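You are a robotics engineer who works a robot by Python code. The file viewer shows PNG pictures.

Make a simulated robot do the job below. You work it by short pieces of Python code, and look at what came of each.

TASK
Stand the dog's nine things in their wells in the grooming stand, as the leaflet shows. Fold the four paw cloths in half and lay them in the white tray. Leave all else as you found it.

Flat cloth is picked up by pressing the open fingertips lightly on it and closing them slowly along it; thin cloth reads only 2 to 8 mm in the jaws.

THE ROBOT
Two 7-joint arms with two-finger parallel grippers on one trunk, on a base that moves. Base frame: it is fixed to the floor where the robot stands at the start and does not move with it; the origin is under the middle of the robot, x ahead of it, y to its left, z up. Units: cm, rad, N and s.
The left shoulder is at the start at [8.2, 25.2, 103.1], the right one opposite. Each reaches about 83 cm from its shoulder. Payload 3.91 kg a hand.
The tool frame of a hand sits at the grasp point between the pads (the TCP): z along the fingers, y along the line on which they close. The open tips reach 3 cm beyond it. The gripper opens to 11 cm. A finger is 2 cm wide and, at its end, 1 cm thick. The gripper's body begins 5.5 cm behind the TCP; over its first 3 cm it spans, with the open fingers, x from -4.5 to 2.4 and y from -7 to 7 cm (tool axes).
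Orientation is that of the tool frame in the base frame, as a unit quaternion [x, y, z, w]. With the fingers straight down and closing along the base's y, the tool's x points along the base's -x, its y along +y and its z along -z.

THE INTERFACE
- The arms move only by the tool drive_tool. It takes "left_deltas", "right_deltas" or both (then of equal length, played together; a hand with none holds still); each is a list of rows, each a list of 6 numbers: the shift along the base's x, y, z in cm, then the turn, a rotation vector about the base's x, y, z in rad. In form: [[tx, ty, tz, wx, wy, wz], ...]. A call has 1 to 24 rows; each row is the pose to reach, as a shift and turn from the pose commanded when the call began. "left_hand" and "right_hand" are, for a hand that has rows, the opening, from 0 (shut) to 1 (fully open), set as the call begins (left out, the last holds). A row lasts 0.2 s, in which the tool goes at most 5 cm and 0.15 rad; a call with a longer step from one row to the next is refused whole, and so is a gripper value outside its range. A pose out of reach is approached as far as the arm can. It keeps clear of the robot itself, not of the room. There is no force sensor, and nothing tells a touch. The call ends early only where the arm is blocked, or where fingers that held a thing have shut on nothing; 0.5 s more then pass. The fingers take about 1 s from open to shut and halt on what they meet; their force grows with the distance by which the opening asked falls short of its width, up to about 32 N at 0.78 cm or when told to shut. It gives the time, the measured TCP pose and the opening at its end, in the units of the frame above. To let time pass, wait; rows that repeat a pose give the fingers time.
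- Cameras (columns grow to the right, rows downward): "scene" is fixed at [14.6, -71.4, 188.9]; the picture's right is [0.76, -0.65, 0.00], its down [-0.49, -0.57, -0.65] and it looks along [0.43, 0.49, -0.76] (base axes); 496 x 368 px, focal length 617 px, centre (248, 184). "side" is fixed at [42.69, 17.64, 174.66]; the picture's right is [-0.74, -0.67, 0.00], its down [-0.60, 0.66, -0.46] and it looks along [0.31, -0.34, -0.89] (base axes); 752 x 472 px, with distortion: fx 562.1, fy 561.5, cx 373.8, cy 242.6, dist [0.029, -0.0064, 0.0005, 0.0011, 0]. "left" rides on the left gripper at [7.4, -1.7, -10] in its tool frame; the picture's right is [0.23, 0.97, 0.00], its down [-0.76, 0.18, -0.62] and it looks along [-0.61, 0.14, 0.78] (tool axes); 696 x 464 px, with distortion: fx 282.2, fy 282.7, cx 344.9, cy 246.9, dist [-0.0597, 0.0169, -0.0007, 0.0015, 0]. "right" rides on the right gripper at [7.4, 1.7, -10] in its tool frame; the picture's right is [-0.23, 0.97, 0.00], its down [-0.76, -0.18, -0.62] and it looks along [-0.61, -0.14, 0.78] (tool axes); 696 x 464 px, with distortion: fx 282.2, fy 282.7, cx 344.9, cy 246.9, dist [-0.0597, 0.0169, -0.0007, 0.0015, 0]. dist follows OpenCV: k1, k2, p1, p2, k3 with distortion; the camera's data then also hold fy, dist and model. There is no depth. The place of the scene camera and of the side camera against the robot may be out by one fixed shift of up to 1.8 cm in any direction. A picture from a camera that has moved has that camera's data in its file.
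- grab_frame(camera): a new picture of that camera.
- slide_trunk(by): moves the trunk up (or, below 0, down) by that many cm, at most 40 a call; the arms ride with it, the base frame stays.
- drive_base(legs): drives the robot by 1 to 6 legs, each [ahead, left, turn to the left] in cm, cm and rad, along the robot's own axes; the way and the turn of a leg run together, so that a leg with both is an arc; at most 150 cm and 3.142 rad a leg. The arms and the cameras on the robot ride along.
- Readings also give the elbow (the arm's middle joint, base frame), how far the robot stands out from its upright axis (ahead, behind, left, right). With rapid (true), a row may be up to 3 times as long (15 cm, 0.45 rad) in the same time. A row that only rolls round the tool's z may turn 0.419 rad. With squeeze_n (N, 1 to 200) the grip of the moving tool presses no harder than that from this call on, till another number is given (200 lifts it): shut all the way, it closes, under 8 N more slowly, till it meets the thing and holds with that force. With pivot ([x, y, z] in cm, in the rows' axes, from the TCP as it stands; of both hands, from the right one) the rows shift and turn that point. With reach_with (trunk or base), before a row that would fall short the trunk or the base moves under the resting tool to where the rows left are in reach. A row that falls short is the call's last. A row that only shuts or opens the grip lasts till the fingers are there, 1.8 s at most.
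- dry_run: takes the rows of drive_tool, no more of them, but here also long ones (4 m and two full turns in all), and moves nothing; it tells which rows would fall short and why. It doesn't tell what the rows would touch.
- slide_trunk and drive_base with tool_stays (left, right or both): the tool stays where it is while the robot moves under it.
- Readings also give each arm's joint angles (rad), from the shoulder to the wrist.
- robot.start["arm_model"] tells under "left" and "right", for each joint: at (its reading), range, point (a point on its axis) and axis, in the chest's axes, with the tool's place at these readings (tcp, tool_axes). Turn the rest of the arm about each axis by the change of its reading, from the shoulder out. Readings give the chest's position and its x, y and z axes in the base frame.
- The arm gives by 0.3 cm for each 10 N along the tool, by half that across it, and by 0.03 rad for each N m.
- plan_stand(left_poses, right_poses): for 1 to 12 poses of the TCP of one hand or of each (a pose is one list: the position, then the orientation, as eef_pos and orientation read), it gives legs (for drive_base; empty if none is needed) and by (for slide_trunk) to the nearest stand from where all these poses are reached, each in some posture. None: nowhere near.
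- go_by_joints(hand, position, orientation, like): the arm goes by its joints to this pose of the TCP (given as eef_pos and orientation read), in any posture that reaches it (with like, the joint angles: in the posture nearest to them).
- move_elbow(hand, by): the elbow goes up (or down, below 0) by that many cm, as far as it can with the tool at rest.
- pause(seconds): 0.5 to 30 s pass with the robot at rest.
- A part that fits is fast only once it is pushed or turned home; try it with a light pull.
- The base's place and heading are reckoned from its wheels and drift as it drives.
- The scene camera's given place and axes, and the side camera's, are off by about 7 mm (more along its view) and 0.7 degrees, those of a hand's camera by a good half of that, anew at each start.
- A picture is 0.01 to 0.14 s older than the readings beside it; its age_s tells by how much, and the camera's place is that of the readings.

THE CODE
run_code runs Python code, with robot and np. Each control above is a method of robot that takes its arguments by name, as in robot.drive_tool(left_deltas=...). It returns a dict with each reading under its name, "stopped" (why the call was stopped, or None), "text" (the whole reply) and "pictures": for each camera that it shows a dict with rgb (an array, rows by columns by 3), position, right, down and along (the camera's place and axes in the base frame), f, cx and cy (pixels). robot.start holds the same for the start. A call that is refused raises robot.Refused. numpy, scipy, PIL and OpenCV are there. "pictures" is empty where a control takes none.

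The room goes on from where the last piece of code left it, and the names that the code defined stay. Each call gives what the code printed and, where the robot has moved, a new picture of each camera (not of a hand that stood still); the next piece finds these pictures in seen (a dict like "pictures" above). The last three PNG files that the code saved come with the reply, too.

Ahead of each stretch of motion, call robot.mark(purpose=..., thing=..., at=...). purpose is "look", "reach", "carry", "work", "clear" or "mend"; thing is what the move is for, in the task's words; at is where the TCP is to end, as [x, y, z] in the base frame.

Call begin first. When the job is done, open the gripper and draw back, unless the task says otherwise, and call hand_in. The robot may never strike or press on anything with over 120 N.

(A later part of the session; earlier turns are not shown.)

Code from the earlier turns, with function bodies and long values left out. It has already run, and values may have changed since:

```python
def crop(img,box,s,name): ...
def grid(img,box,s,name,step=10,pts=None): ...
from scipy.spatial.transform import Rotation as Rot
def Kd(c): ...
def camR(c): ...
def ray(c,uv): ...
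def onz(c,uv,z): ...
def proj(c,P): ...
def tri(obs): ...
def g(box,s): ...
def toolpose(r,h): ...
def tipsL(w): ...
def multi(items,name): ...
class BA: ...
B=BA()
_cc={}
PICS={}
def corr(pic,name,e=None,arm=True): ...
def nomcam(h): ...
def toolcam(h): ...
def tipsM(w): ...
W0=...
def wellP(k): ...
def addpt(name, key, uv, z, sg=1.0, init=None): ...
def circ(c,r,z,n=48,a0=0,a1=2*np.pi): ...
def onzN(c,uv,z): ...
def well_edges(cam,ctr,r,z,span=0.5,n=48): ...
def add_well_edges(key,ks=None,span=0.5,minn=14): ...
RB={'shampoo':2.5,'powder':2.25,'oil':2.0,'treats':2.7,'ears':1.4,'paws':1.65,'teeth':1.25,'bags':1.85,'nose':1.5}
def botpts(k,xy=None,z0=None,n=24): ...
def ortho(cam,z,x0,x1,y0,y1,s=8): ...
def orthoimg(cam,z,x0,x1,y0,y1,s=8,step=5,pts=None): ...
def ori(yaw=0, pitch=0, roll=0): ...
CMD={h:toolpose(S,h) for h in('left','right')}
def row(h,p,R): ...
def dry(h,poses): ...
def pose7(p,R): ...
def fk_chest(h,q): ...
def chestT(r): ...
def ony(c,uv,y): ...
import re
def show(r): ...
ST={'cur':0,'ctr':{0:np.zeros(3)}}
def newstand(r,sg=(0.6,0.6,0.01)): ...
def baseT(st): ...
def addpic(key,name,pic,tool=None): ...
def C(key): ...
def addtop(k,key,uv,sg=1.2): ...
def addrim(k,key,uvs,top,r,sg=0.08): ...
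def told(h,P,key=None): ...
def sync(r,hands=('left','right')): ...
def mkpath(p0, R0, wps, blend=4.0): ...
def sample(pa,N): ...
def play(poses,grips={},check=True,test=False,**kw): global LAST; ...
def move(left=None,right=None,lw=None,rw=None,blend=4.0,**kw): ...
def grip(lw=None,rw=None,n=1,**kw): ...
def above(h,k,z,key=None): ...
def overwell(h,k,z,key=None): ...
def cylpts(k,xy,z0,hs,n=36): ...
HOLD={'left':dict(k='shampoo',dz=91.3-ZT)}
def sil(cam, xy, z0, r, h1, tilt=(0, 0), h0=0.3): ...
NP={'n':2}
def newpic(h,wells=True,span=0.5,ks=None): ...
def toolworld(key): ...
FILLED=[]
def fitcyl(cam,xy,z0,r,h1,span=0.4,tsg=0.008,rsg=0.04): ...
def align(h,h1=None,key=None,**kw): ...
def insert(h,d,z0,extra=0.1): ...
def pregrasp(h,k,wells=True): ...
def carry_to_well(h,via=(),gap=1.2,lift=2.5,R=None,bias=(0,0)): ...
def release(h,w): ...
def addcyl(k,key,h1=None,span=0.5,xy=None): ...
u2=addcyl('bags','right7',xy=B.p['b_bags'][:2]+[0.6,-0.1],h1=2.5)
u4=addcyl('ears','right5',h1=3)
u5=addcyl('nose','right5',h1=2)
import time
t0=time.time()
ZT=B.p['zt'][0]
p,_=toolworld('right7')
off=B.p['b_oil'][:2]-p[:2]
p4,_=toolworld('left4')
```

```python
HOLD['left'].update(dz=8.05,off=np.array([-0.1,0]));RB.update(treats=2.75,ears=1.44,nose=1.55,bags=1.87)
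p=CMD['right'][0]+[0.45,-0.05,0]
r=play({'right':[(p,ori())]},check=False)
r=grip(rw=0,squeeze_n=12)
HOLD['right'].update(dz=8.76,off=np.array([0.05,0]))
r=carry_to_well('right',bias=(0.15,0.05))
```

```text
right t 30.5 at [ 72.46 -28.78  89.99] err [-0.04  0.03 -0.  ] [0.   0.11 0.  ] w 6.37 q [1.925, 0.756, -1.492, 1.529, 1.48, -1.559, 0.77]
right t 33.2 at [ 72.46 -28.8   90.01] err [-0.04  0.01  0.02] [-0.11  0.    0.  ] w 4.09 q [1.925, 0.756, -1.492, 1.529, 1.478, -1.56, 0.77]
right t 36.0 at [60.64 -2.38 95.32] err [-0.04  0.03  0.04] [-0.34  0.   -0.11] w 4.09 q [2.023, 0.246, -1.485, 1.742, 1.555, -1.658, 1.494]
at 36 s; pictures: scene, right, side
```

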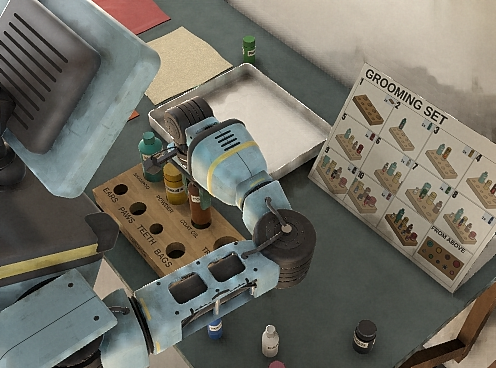

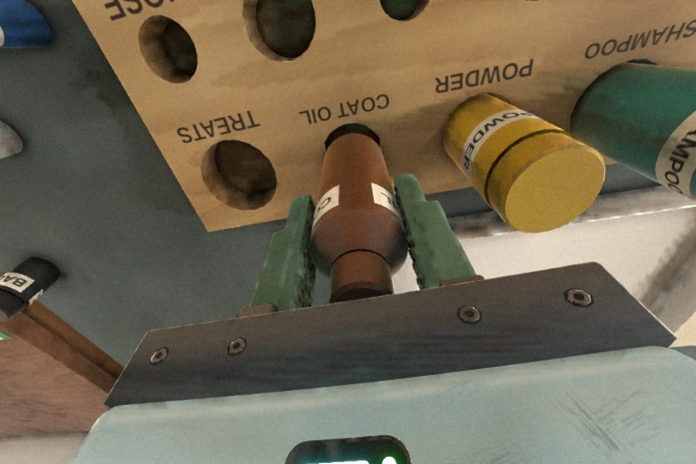

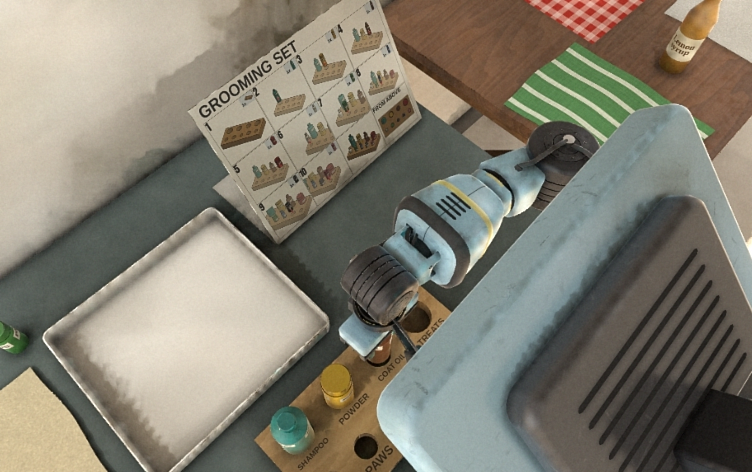

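```python
d,z0,key=align('right')
```

```text
cost 17.0 n 161 {}
right8 e [-0.108, -0.06, -0.077, 0.001, -0.001, 0.002] ['we_oil@right8', 'we_treats@right8', 'we_bags@right8', 'we_nose@right8', 'we_teeth@right8']
oil right8 tcp [60.17 -2.2  95.17] foot [60.32 -2.16] z0 over stand 1.17 tilt deg [0.03 0.07] r 1.998 rms 0.63 -> shift [-0.11 -0.08] by tcp [-0.01 -0.05]
at 36 s; pictures: a.png
```

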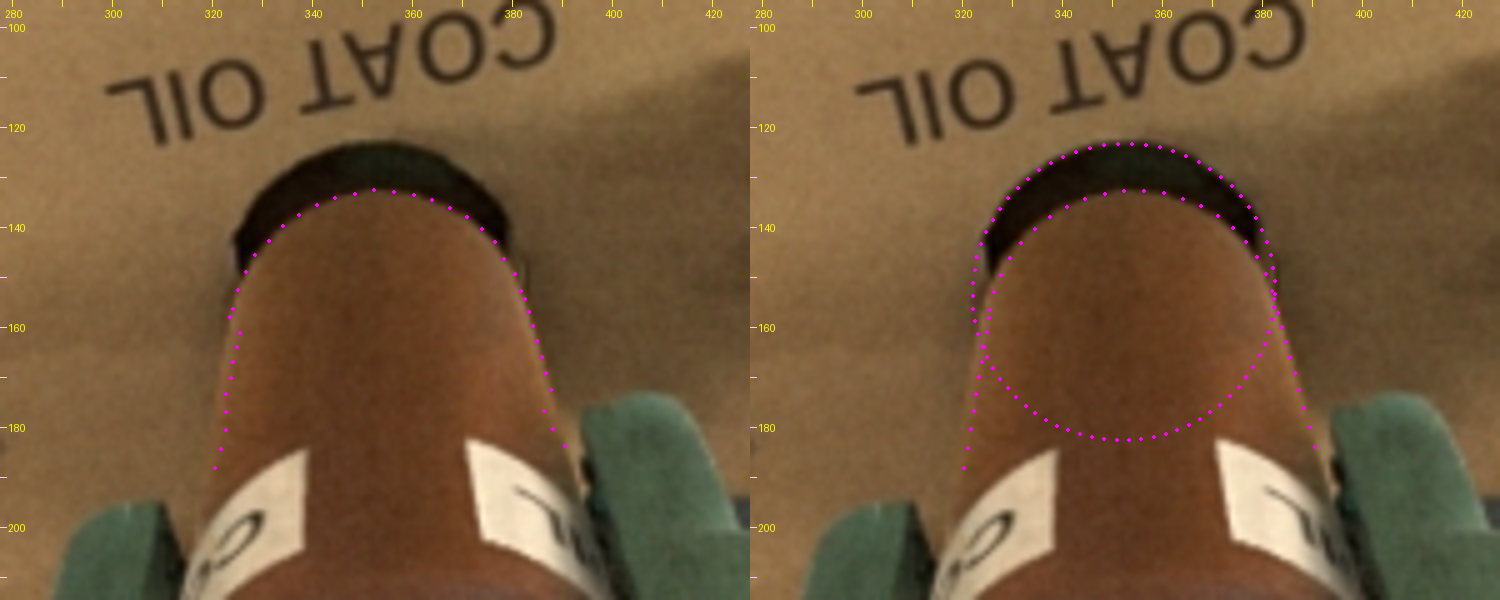

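```python
DEPTH=2.7
r=insert('right',np.array([-0.07,-0.07]),z0,extra=0.1)
```

```text
right t 37.4 at [60.59 -2.48 91.35] err [-0.02  0.    0.05] [-0.34  0.   -0.11] w 4.09 q [1.972, 0.251, -1.545, 1.745, 1.492, -1.595, 1.492]
at 37 s; pictures: scene, right, side
```

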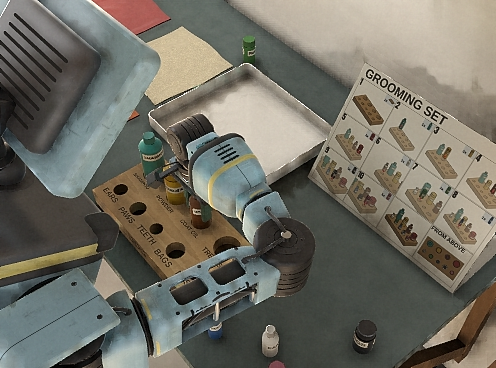

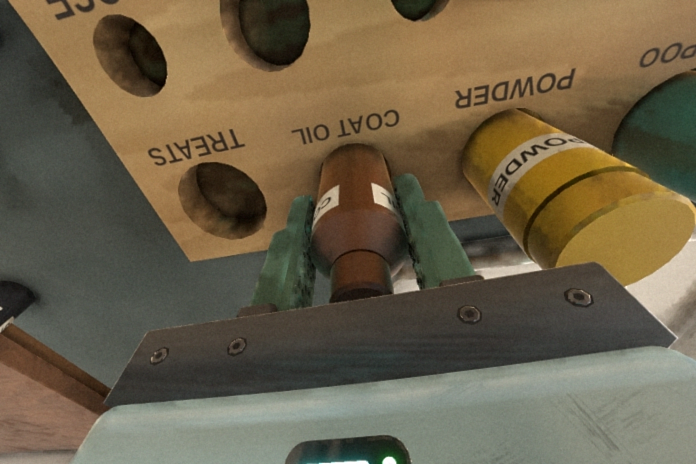

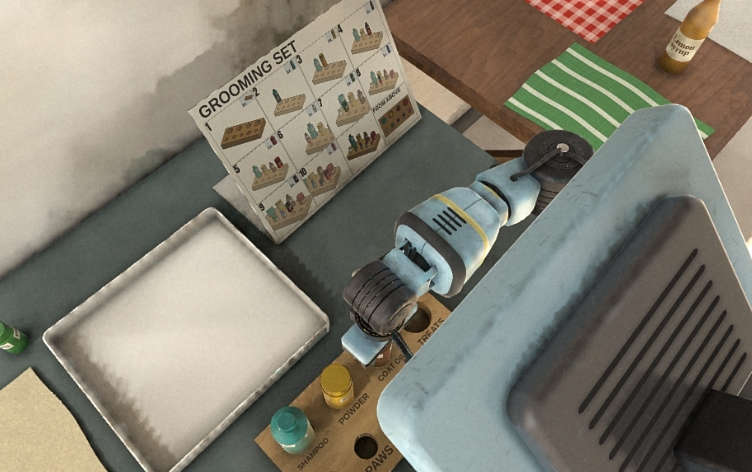

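```python
r=release('right',5.6)
p=CMD['right'][0];GR=above('right','ears',ZT+6.4,'right5')
robot.mark(purpose='reach',thing='ears bottle',at=GR.tolist())
r=move(right=[(p+[0,0,9.5],None),(np.r_[GR[:2],97],None),(GR,None,2.5)],blend=[2,3.5],rw=5.2)
robot.mark(purpose='reach',thing='treats',at=CMD['left'][0].tolist())
r=grip(lw=0,squeeze_n=12)
r=carry_to_well('left',via=[((50.5,-11,97),None)])
```

```text
right t 38.0 at [60.61 -2.48 91.35] err [0.   0.   0.05] [-0.34  0.   -0.11] w 5.6 q [1.97, 0.251, -1.545, 1.745, 1.494, -1.595, 1.492]
right t 41.5 at [ 53.15 -32.65  87.4 ] err [-0.04 -0.01  0.04] [ 0.    0.11 -0.11] w 5.18 q [1.778, 1.237, -1.484, 2.29, 1.391, -1.501, 1.056]
left t 43.8 at [48.24 33.89 88.81] err [-0.11  0.03  0.07] [ 0.    0.11 -0.23] w 5.56 q [1.777, 1.513, -1.475, 2.414, -1.716, 1.463, -2.236]
left t 48.0 at [ 60.24 -11.08  94.48] err [-0.08 -0.05  0.04] [-0.23  0.11 -0.11] w 5.54 q [2.039, -0.017, -1.532, 1.496, -1.587, 1.604, -1.628]
at 48 s; pictures: scene, right, left, side
```

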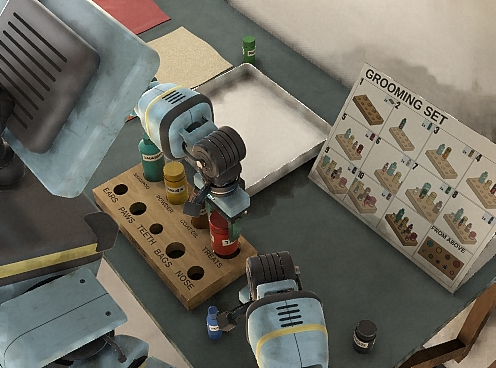

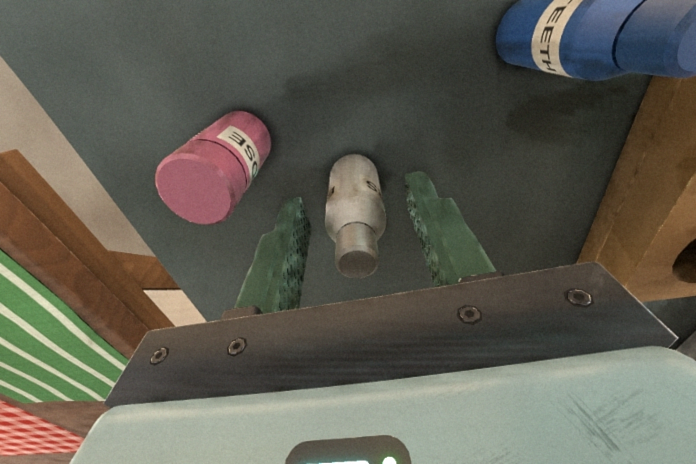

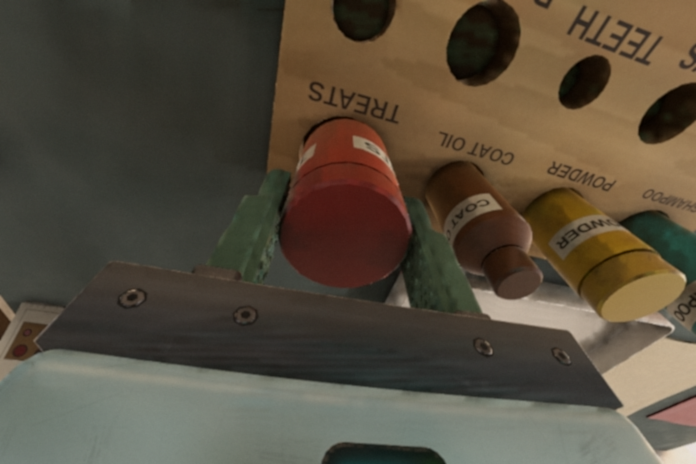

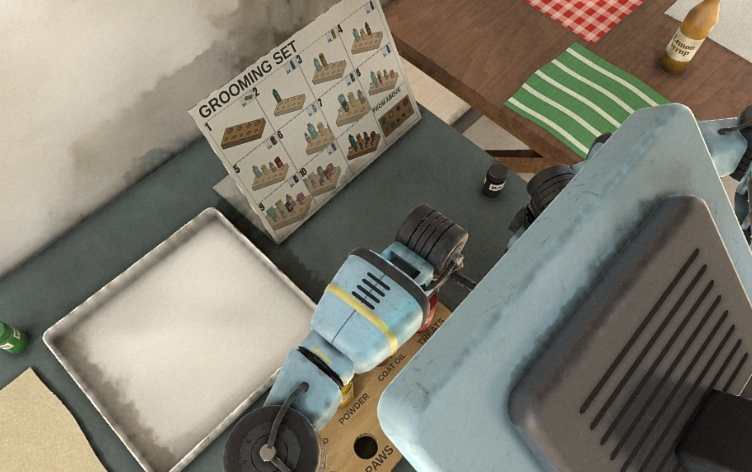

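```python
off,keyR=pregrasp('right','ears');d,z0,key=align('left')
```

```text
cost 0.0 n 6 {}
right9 e [0.0, 0.0, 0.0, 0.0, 0.0, 0.0] []
ears tcp [ 52.79 -32.45  87.32] bottle [ 52.93 -32.47] off [ 0.14 -0.02] tilt [-0.03 -0.03] r 1.46 rms 0.64 dz 6.36
cost 15.9 n 136 {}
left10 e [-0.158, 0.306, -0.024, 0.005, 0.002, 0.002] ['we_paws@left10', 'we_teeth@left10', 'we_bags@left10', 'we_nose@left10']
treats left10 tcp [ 59.76 -10.81  94.5 ] foot [ 59.64 -10.87] z0 over stand 1.21 tilt deg [-0.01  0.08] r 2.747 rms 0.85 -> shift [ 0.29 -0.27] by tcp [ 0.26 -0.33]
at 48 s; pictures: pre_right.png, a.png
```

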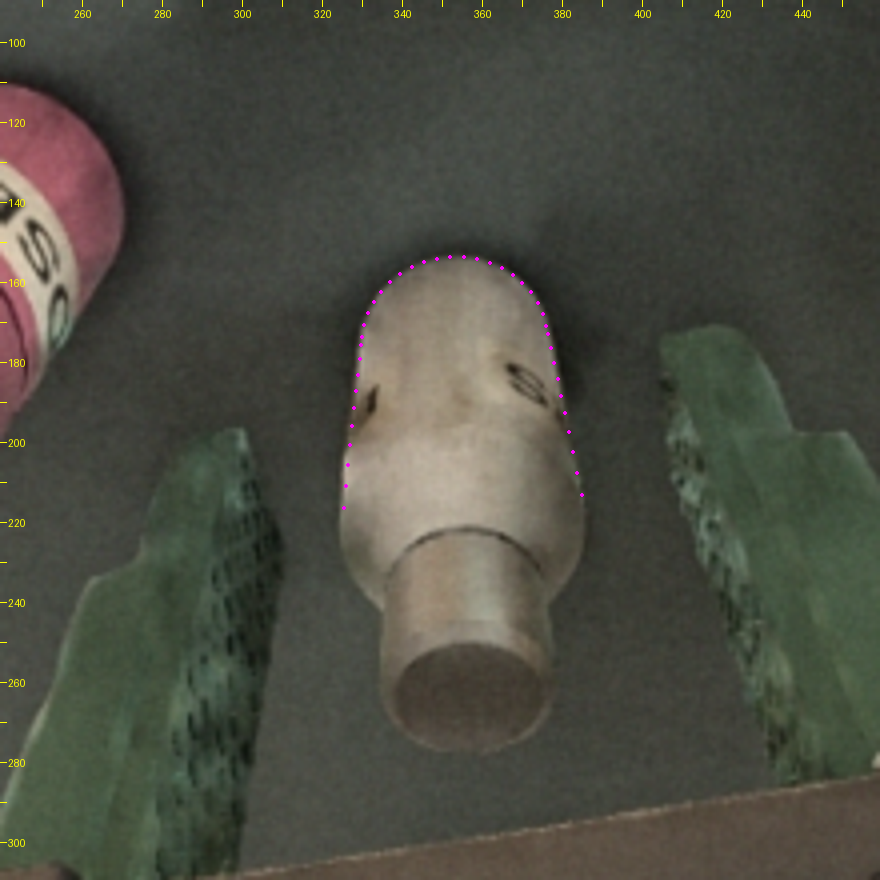

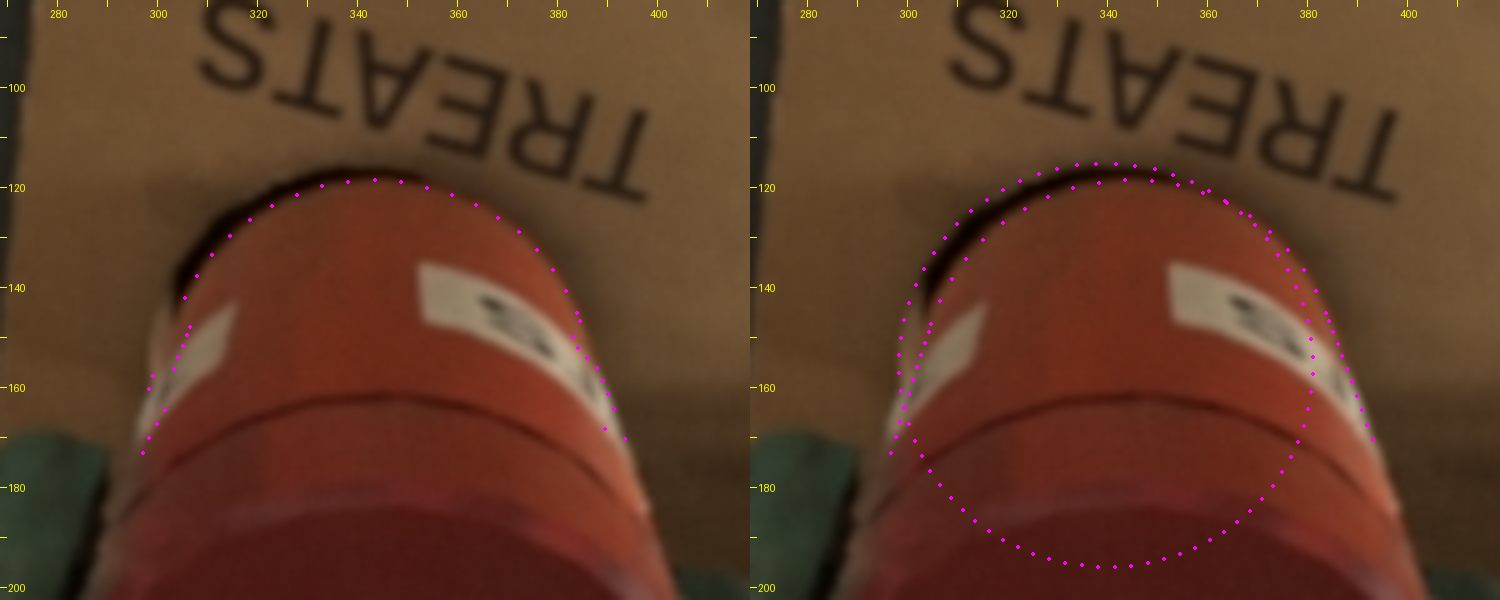

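```python
r=insert('left',np.array([0.33,-0.28]),z0,extra=0.05)
```

```text
left t 49.5 at [ 60.59 -11.3   90.5 ] err [-0.06  0.01  0.02] [-0.11  0.11 -0.23] w 5.56 q [1.979, -0.026, -1.585, 1.471, -1.641, 1.55, -1.646]
at 50 s; pictures: scene, left, side
```

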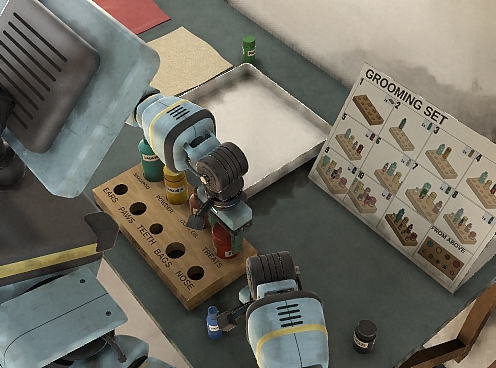

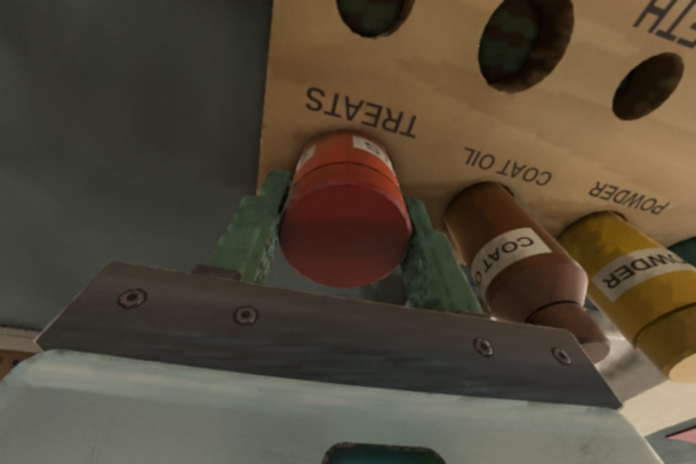

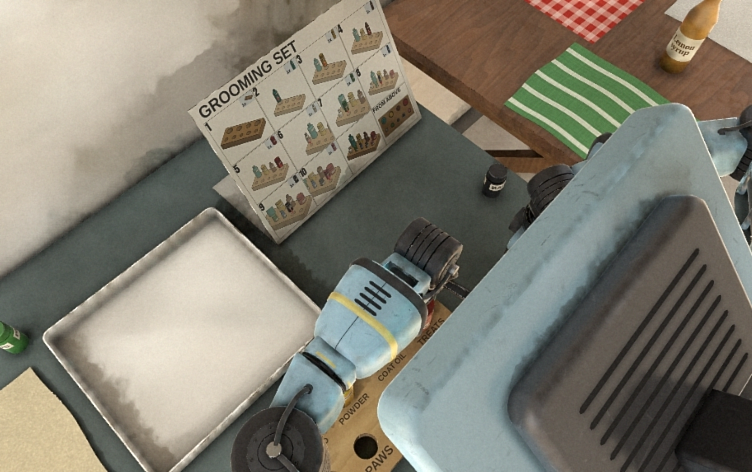

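```python
r=release('left',7.0)
p=CMD['left'][0]
robot.mark(purpose='reach',thing='paws jar',at=[80,29,100])
r=move(left=[(p+[0,0,10.5],None),((72,15,102),ori(0,20)),((80,29,100),ori(0,35))],blend=[2.5,6],lw=6)
robot.mark(purpose='reach',thing='ears bottle',at=CMD['right'][0].tolist())
r=grip(rw=0,squeeze_n=12)
HOLD['right']['dz']=6.42
p=CMD['right'][0]
r=carry_to_well('right',lift=3,bias=(0.05,0.2))
```

```text
left t 50.1 at [ 60.59 -11.31  90.49] err [-0.06  0.    0.01] [-0.11  0.11 -0.23] w 6.95 q [1.979, -0.026, -1.585, 1.47, -1.641, 1.55, -1.646]
left t 53.8 at [ 79.97  29.01 100.08] err [-0.03  0.01  0.08] [ 0.14  0.2  -0.07] w 5.96 q [2.079, 0.929, -1.513, 1.682, -1.979, 1.211, -2.323]
right t 56.3 at [ 53.15 -32.66  87.38] err [-0.04 -0.02  0.02] [ 0.    0.11 -0.23] w 2.92 q [1.829, 1.239, -1.539, 2.29, 1.396, -1.482, 1.059]
NOT MOVED: 17 right hand would fall short: row 16, 17 (row 16: the arm would meet the robot's body; short by 1.7 cm and 0.0 rad; no clear posture reaches the last pose from here; it does with the base 7.1 cm ahead and 7.1 to the left; it does with the tool turned by [0.192, 0.192, 0.0] rad about the base axes; with reach_with the robot looks for a place from which the rows are in reach)
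Traceback (most recent call last):
  File "code34", line 10, in <module>
    r=carry_to_well('right',lift=3,bias=(0.05,0.2))
  File "code21", line 14, in carry_to_well
    return move(**{h:wp},blend=[3]+[6]*len(via)+[2.2])
  File "code14", line 59, in move
    return play({h:sample(p,N) for h,p in pa.items()},{h:w for h,w in(('left',lw),('right',rw)) if w is not None},**kw)
  File "code14", line 45, in play
    if 'every row is in reach' not in d or 'fall short' in d: print('NOT MOVED:',N,d);raise RuntimeError('dry run')
                                                                                      ^^^^^^^^^^^^^^^^^^^^^^^^^^^^^
RuntimeError: dry run
at 56 s; pictures: scene, right, left, side
```

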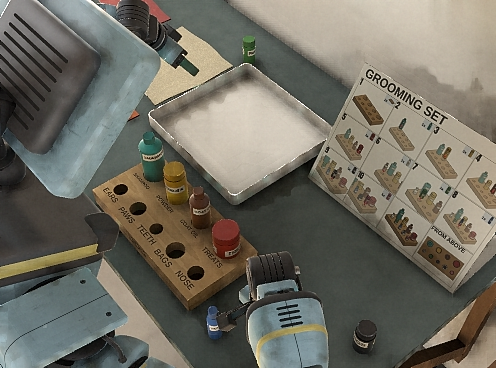

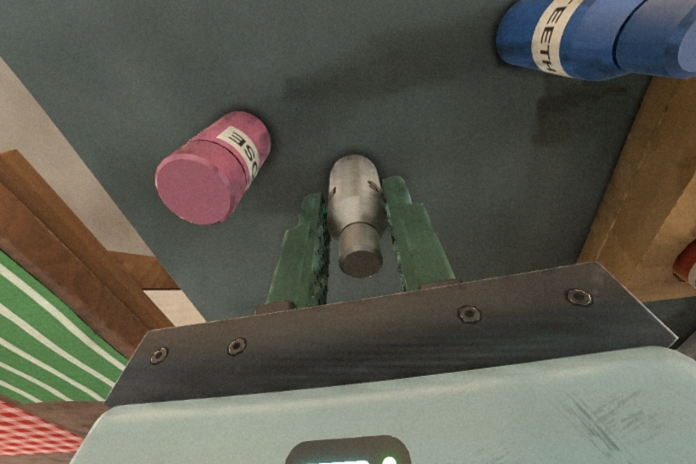

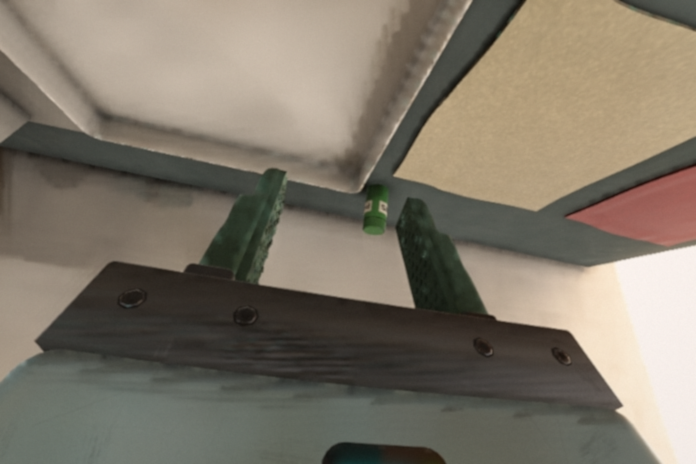

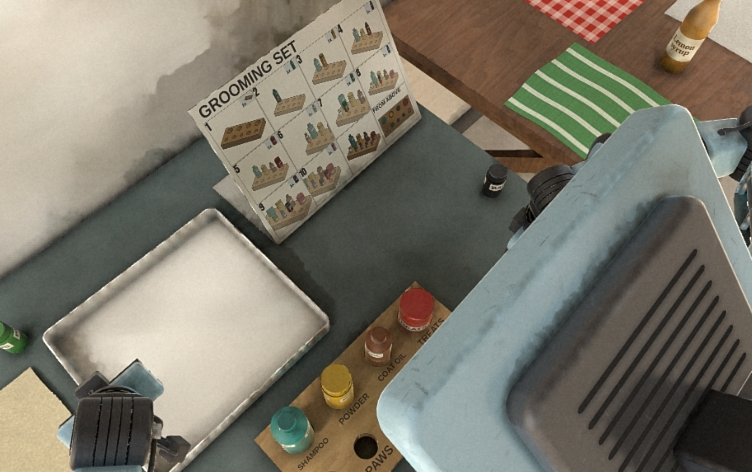

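```python
d,z0,key=align('right')
```

```text
cost 0.0 n 6 {}
right11 e [0.0, 0.0, 0.0, 0.0, 0.0, 0.0] []
ears right11 tcp [ 52.78 -32.44  87.31] foot [ 52.96 -32.47] z0 over stand -4.36 tilt deg [-0.01 -0.01] r 1.459 rms 0.6 -> shift [-0.79 49.18] by tcp [-0.75 49.15]
at 56 s; pictures: a.png
```

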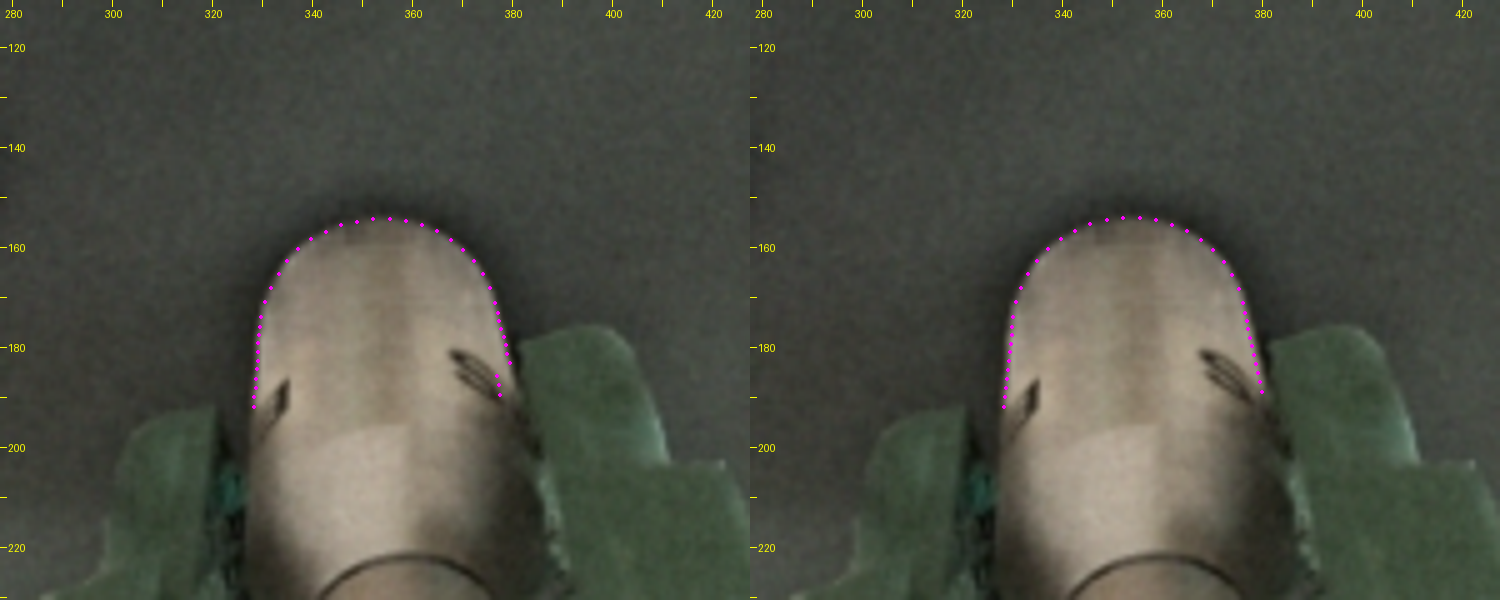

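```python
p=CMD['right'][0]
robot.mark(purpose='carry',thing='ears bottle',at=[52.3,16.6,89])
r=move(right=[(np.r_[p[:2],96],None,3.5),((52.3,5,95.5),None)],blend=3)
r=robot.drive_base(legs=[[0,11,0]]);show(r);LAST=r;sync(r);newstand(r,(0.4,0.4,0.008))
```

```text
right t 59.7 at [52.32  5.   95.5 ] err [0.02 0.   0.  ] [ 0.23 -0.11 -0.11] w 2.92 q [2.011, 0.037, -1.48, 1.819, 1.548, -1.665, 1.778]
{'stopped': None, 't': 61.9, 'left_eef_pos': [79.98, 40.05, 100.09], 'left_orientation': [0.002, 0.954, 0.0, 0.299], 'left_width': 5.96, 'left_joint angles': [2.077, 0.927, -1.515, 1.682, -1.983, 1.208, -2.321], 'right_eef_pos': [52.27, 16.11, 95.52], 'right_orientation': [0.002, 1.0, 0.001, 0.001], 'right_width': 2.92, 'right_joint angles': [2.011, 0.035, -1.478, 1.82, 1.55, -1.669, 1.782], 'trunk travel left (down, up)': [-39.1, 12.3], 'robot x, y, heading': [15.66, 9.39, 0.001], 'stands out': [67.0, 29.0, 57.0, 31.0], 'chest position': [20.53, 9.04, 113.64]}
at 62 s; pictures: scene, right, left, side
```

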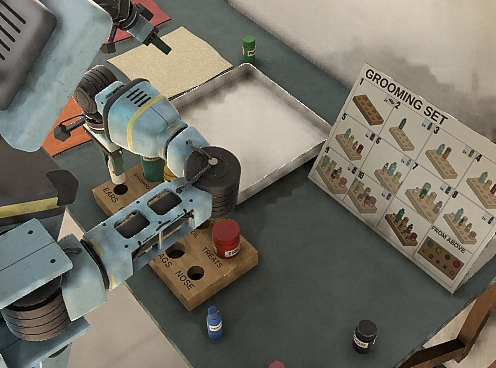

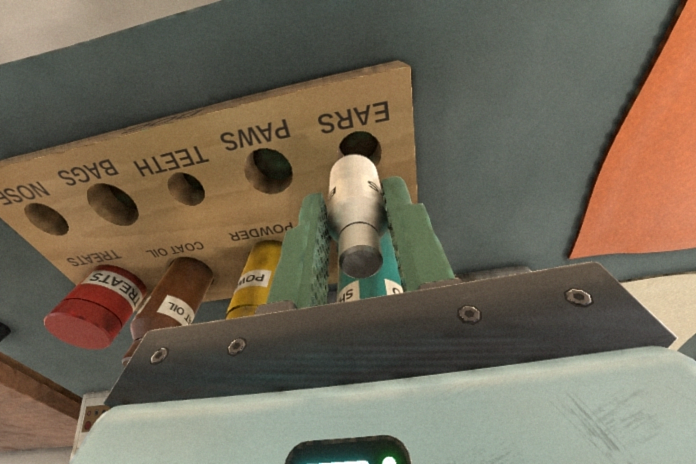

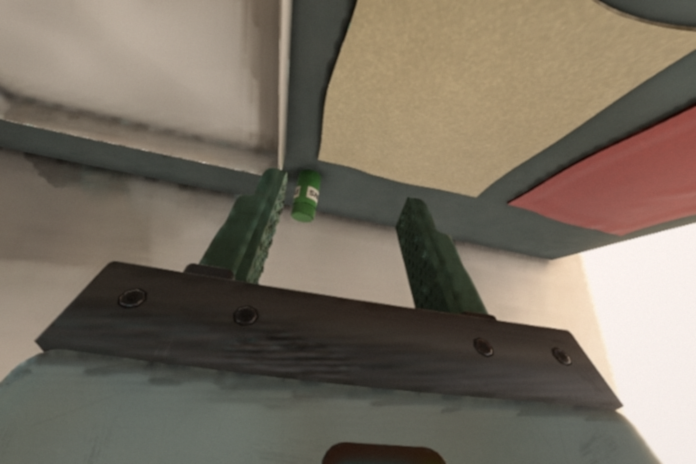

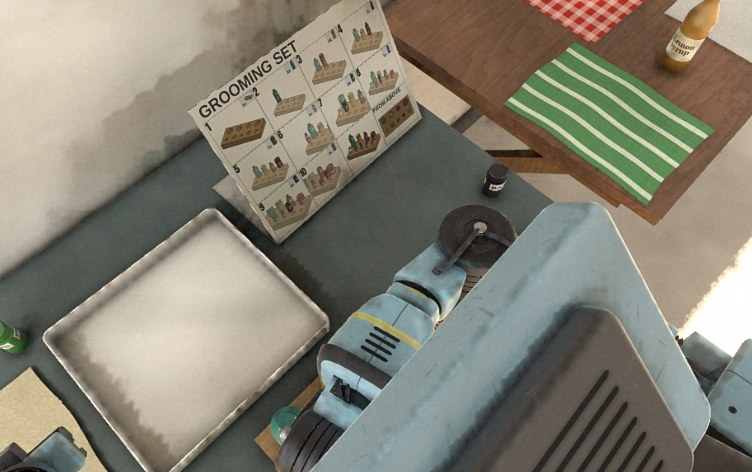

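```python
def relocate(h,span=0.8):
    NP['n']+=1;key=f"{h}{NP['n']}";addpic(key,h,seen[h],toolpose(LAST,h));bn=f"base{ST['cur']}"
    for sp in(span,0.4,0.25):
        E=add_well_edges(key,ks=[w for w in W0 if w not in FILLED],span=sp,minn=10);old=B.res;B.res={k:v for k,v in old.items() if k.endswith('@'+key)};B.solve(free=['e_'+key,bn],verbose=sp==0.25);B.res=old
    print(bn,B.p[bn].round(3).tolist(),B.p['e_'+key].round(3).tolist());return key
key=relocate('right');RB['ears']=1.455
d,z0,key=align('right',key=key)
```

```text
cost 23.3 n 217 {}
base2 [-0.222, -0.158, 0.002] [0.013, -0.032, 0.088, 0.003, 0.001, 0.001]
ears right12 tcp [51.98 16.17 95.52] foot [52.15 16.16] z0 over stand 3.86 tilt deg [-0.01  0.01] r 1.474 rms 0.43 -> shift [0.02 0.56] by tcp [0.05 0.54]
at 62 s; pictures: a.png
```

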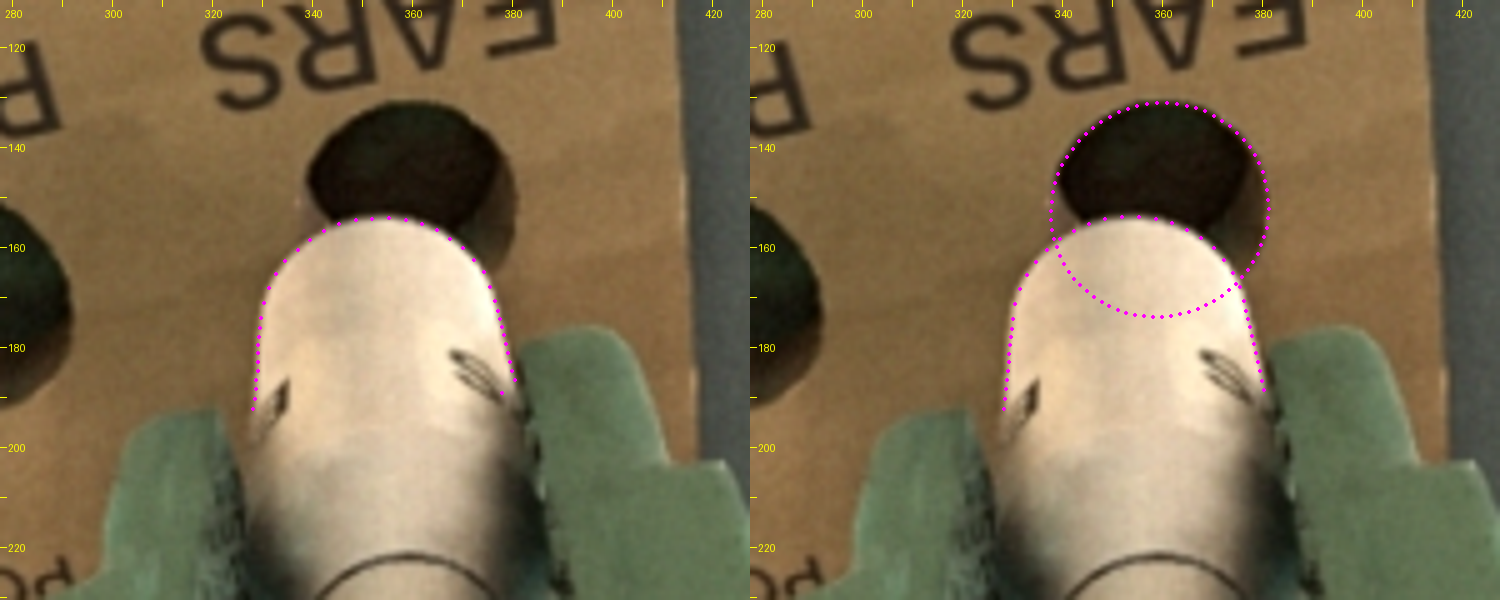

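```python
def insert(h,d,z0,extra=0.1):
    p=CMD[h][0]+np.r_[d,0];gap=z0-B.p['zs'][0]
    wp=([(p-[0,0,gap-1.6],None,2.0)] if gap>2.2 else [])+[(p-[0,0,max(gap-0.6,0.05)],None,1.0),(p-[0,0,gap+DEPTH+extra],None,0.9)]
    return move(**{h:wp},blend=0.3)
r=insert('right',d+[0.02,0],z0,extra=0.05)
```

```text
right t 63.8 at [52.32 16.72 88.95] err [0.01 0.05 0.04] [ 0.    0.   -0.11] w 2.92 q [1.904, 0.024, -1.58, 1.791, 1.422, -1.588, 1.766]
at 64 s; pictures: scene, right, side
```

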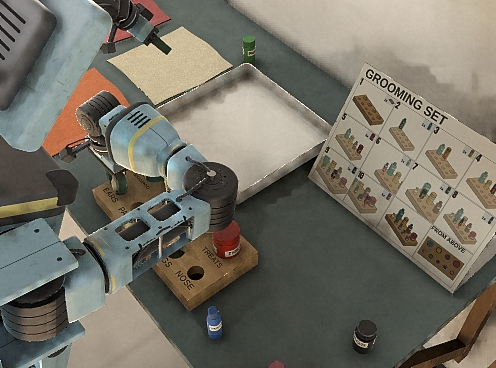

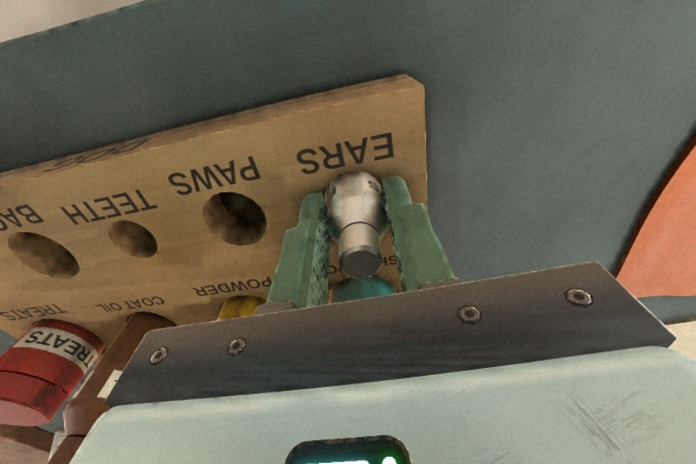

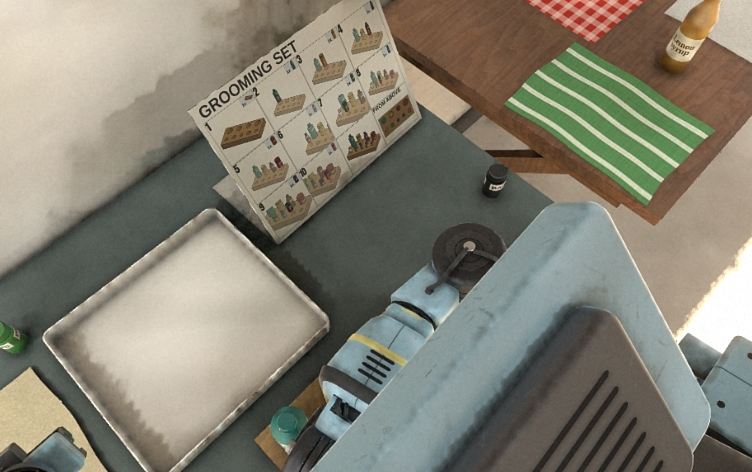

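```python
pic12=PICS['right12']['pic']
keyL,_=newpic('left',wells=False)
r=release('right',4.6)
p=CMD['right'][0];T=above('right','teeth',98)
robot.mark(purpose='reach',thing='teeth bottle',at=T.tolist())
r=move(right=[(p+[0,0,8.5],None),(T,None)],blend=2.5,rw=5)
_cc.clear()
for uv in[(0,64),(100,37),(200,6)]: print(onz(C('right12'),uv,ZT))
print(onz(C('right1'),(50,78),ZT))
multi([(PICS[keyL]['pic']['rgb'],(250,130,370,240),8,proj(C(keyL),botpts('paws')))],'a.png')
for z in(58,62,66,70,74):
    R=Rot.from_euler('y',45,degrees=True)*ori(0)
    rr=robot.dry_run(right_deltas=[row('right',(50,-15,90),ori()),row('right',(48,5,z),R),row('right',(5,5,z),R)]);t=rr['text']
    m=re.search(r'\(row (\d): ([^;]*); short by ([\d.]+)',t);print(z,(m.group(1),m.group(2),round(float(m.group(3))+5-15.66,1)) if m else t)
```

```text
right t 64.3 at [52.32 16.73 88.95] err [0.01 0.06 0.04] [ 0.    0.   -0.11] w 4.61 q [1.904, 0.024, -1.58, 1.791, 1.422, -1.588, 1.766]
right t 67.5 at [ 47.35 -22.76  98.15] err [-0.05 -0.01  0.08] [ 0.34 -0.12  0.  ] w 5.0 q [1.901, 1.398, -1.227, 2.489, 1.71, -1.702, 1.096]
[40.42 -8.82 80.95]
[40.78 -0.08 80.95]
[41.01  7.97 80.95]
[ 38.94 -48.16  80.95]
58 ('3', "the arm would meet the robot's body", 9.2)
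62 ('3', "the arm would meet the robot's body", 6.0)
66 ('3', "the arm would meet the robot's body", 3.0)
70 ('3', "the arm would meet the robot's body", 2.6)
74 ('3', "the arm would meet the robot's body", 4.5)
at 67 s; pictures: scene, right, side, a.png
```

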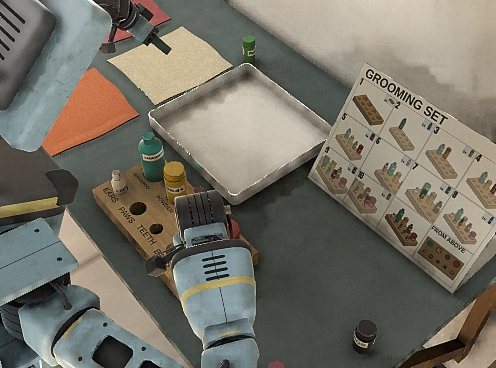

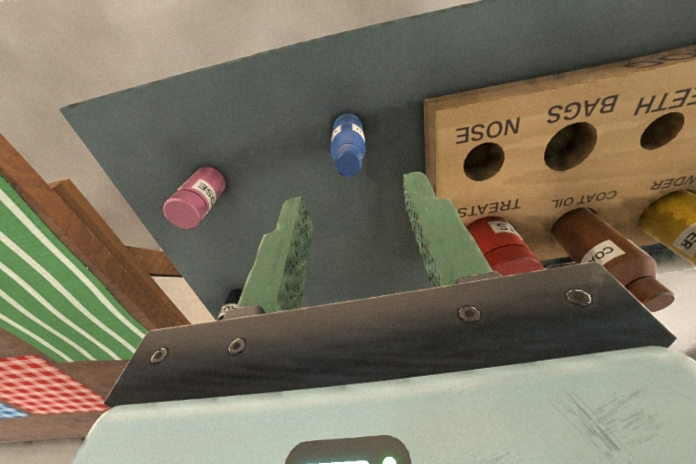

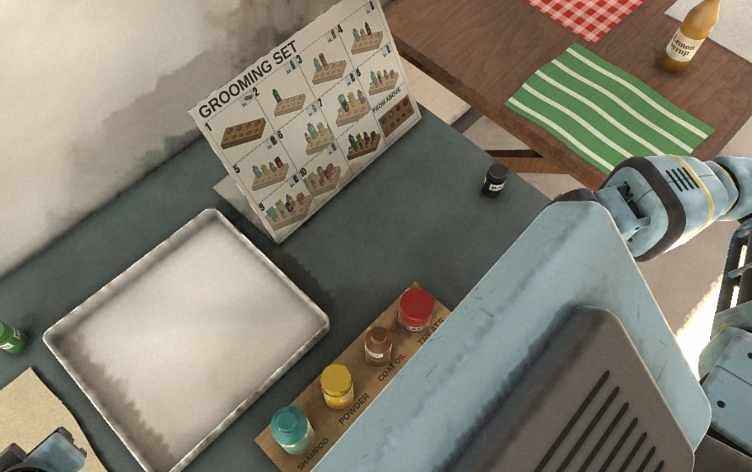

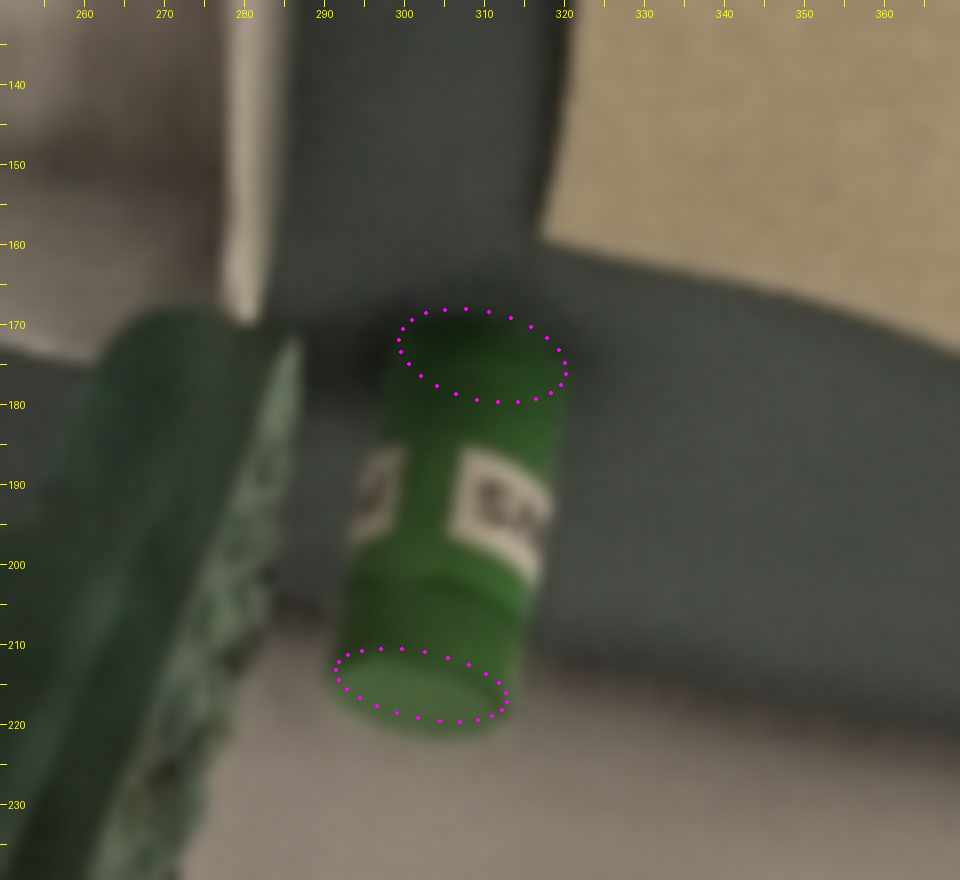

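```python
addtop('paws',keyL,(250+418/8-0.5,130+699/8-0.5),1.0)
B.res['bb_paws@'+keyL]=(lambda k=keyL:(proj(C(k),np.r_[B.p['b_paws'][:2],B.p['zt']])[0]-(309.5,174.5))/1.5)
robot.mark(purpose='reach',thing='paws jar',at=[107,37,87.3])
r=robot.drive_base(legs=[[15,0,0]]);show(r);LAST=r;sync(r);newstand(r,(0.4,0.4,0.008))
```

```text
{'stopped': None, 't': 69.2, 'left_eef_pos': [94.91, 39.84, 100.0], 'left_orientation': [0.004, 0.954, 0.0, 0.299], 'left_width': 5.96, 'left_joint angles': [2.075, 0.927, -1.517, 1.681, -1.983, 1.208, -2.321], 'right_eef_pos': [62.11, -22.87, 98.07], 'right_orientation': [0.005, 1.0, 0.003, 0.001], 'right_width': 5.0, 'right_joint angles': [1.901, 1.396, -1.227, 2.489, 1.709, -1.702, 1.098], 'trunk travel left (down, up)': [-39.2, 12.3], 'robot x, y, heading': [30.58, 9.0, -0.011], 'stands out': [67.0, 29.0, 57.0, 64.0], 'chest position': [35.37, 9.0, 113.69]}
at 69 s; pictures: scene, right, left, side
```

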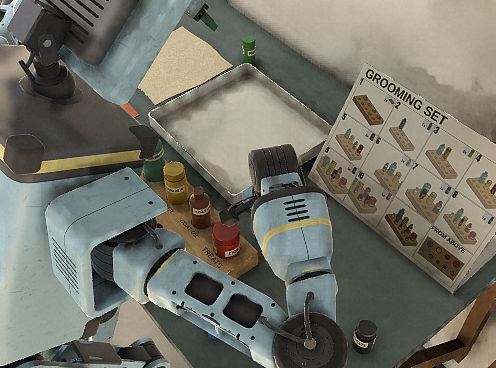

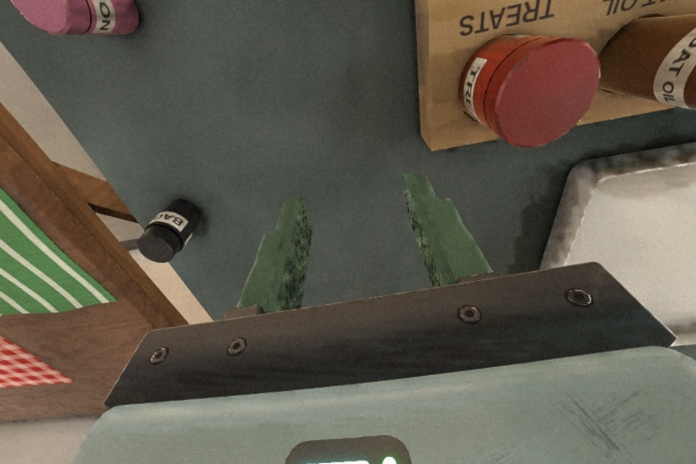

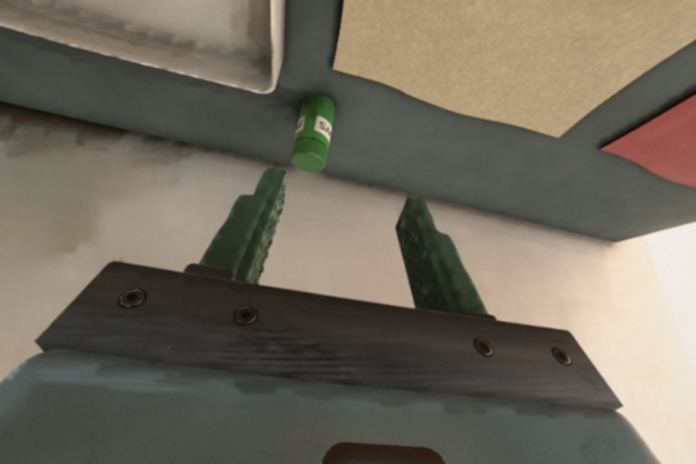

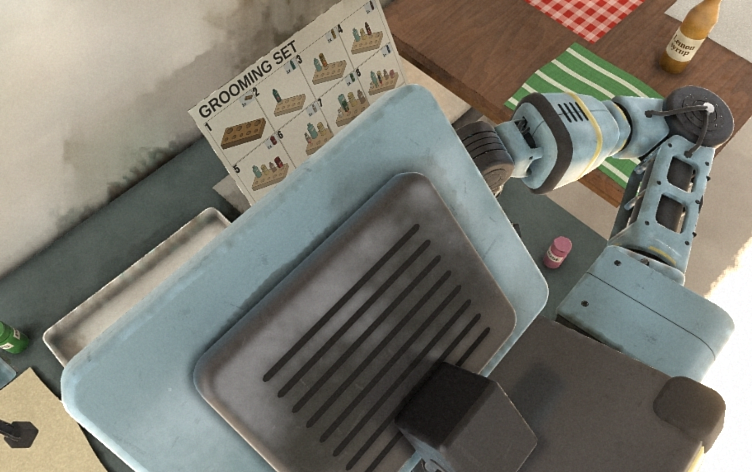

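```python
keyL2,_=newpic('left',wells=False);keyR2,_=newpic('right',wells=False);print(keyL,keyL2,keyR2)
_cc.clear()
multi([(seen['left']['rgb'],(240,40,370,190),7,proj(C(keyL2),botpts('paws')))],'a.png')
multi([(PICS[keyL]['pic']['rgb'],(440,160,570,270),5,None),(seen['left']['rgb'],(520,100,650,260),5,None)],'b.png')
multi([(seen['right']['rgb'],(120,180,220,280),6,proj(C(keyR2),botpts('bags'))),(seen['right']['rgb'],(400,110,620,280),4,proj(C(keyR2),[np.r_[B.p['c_fr'],B.p['zs']]]))],'c.png')
```

```text
left13 left14 right15
at 69 s; pictures: a.png, b.png, c.png
```

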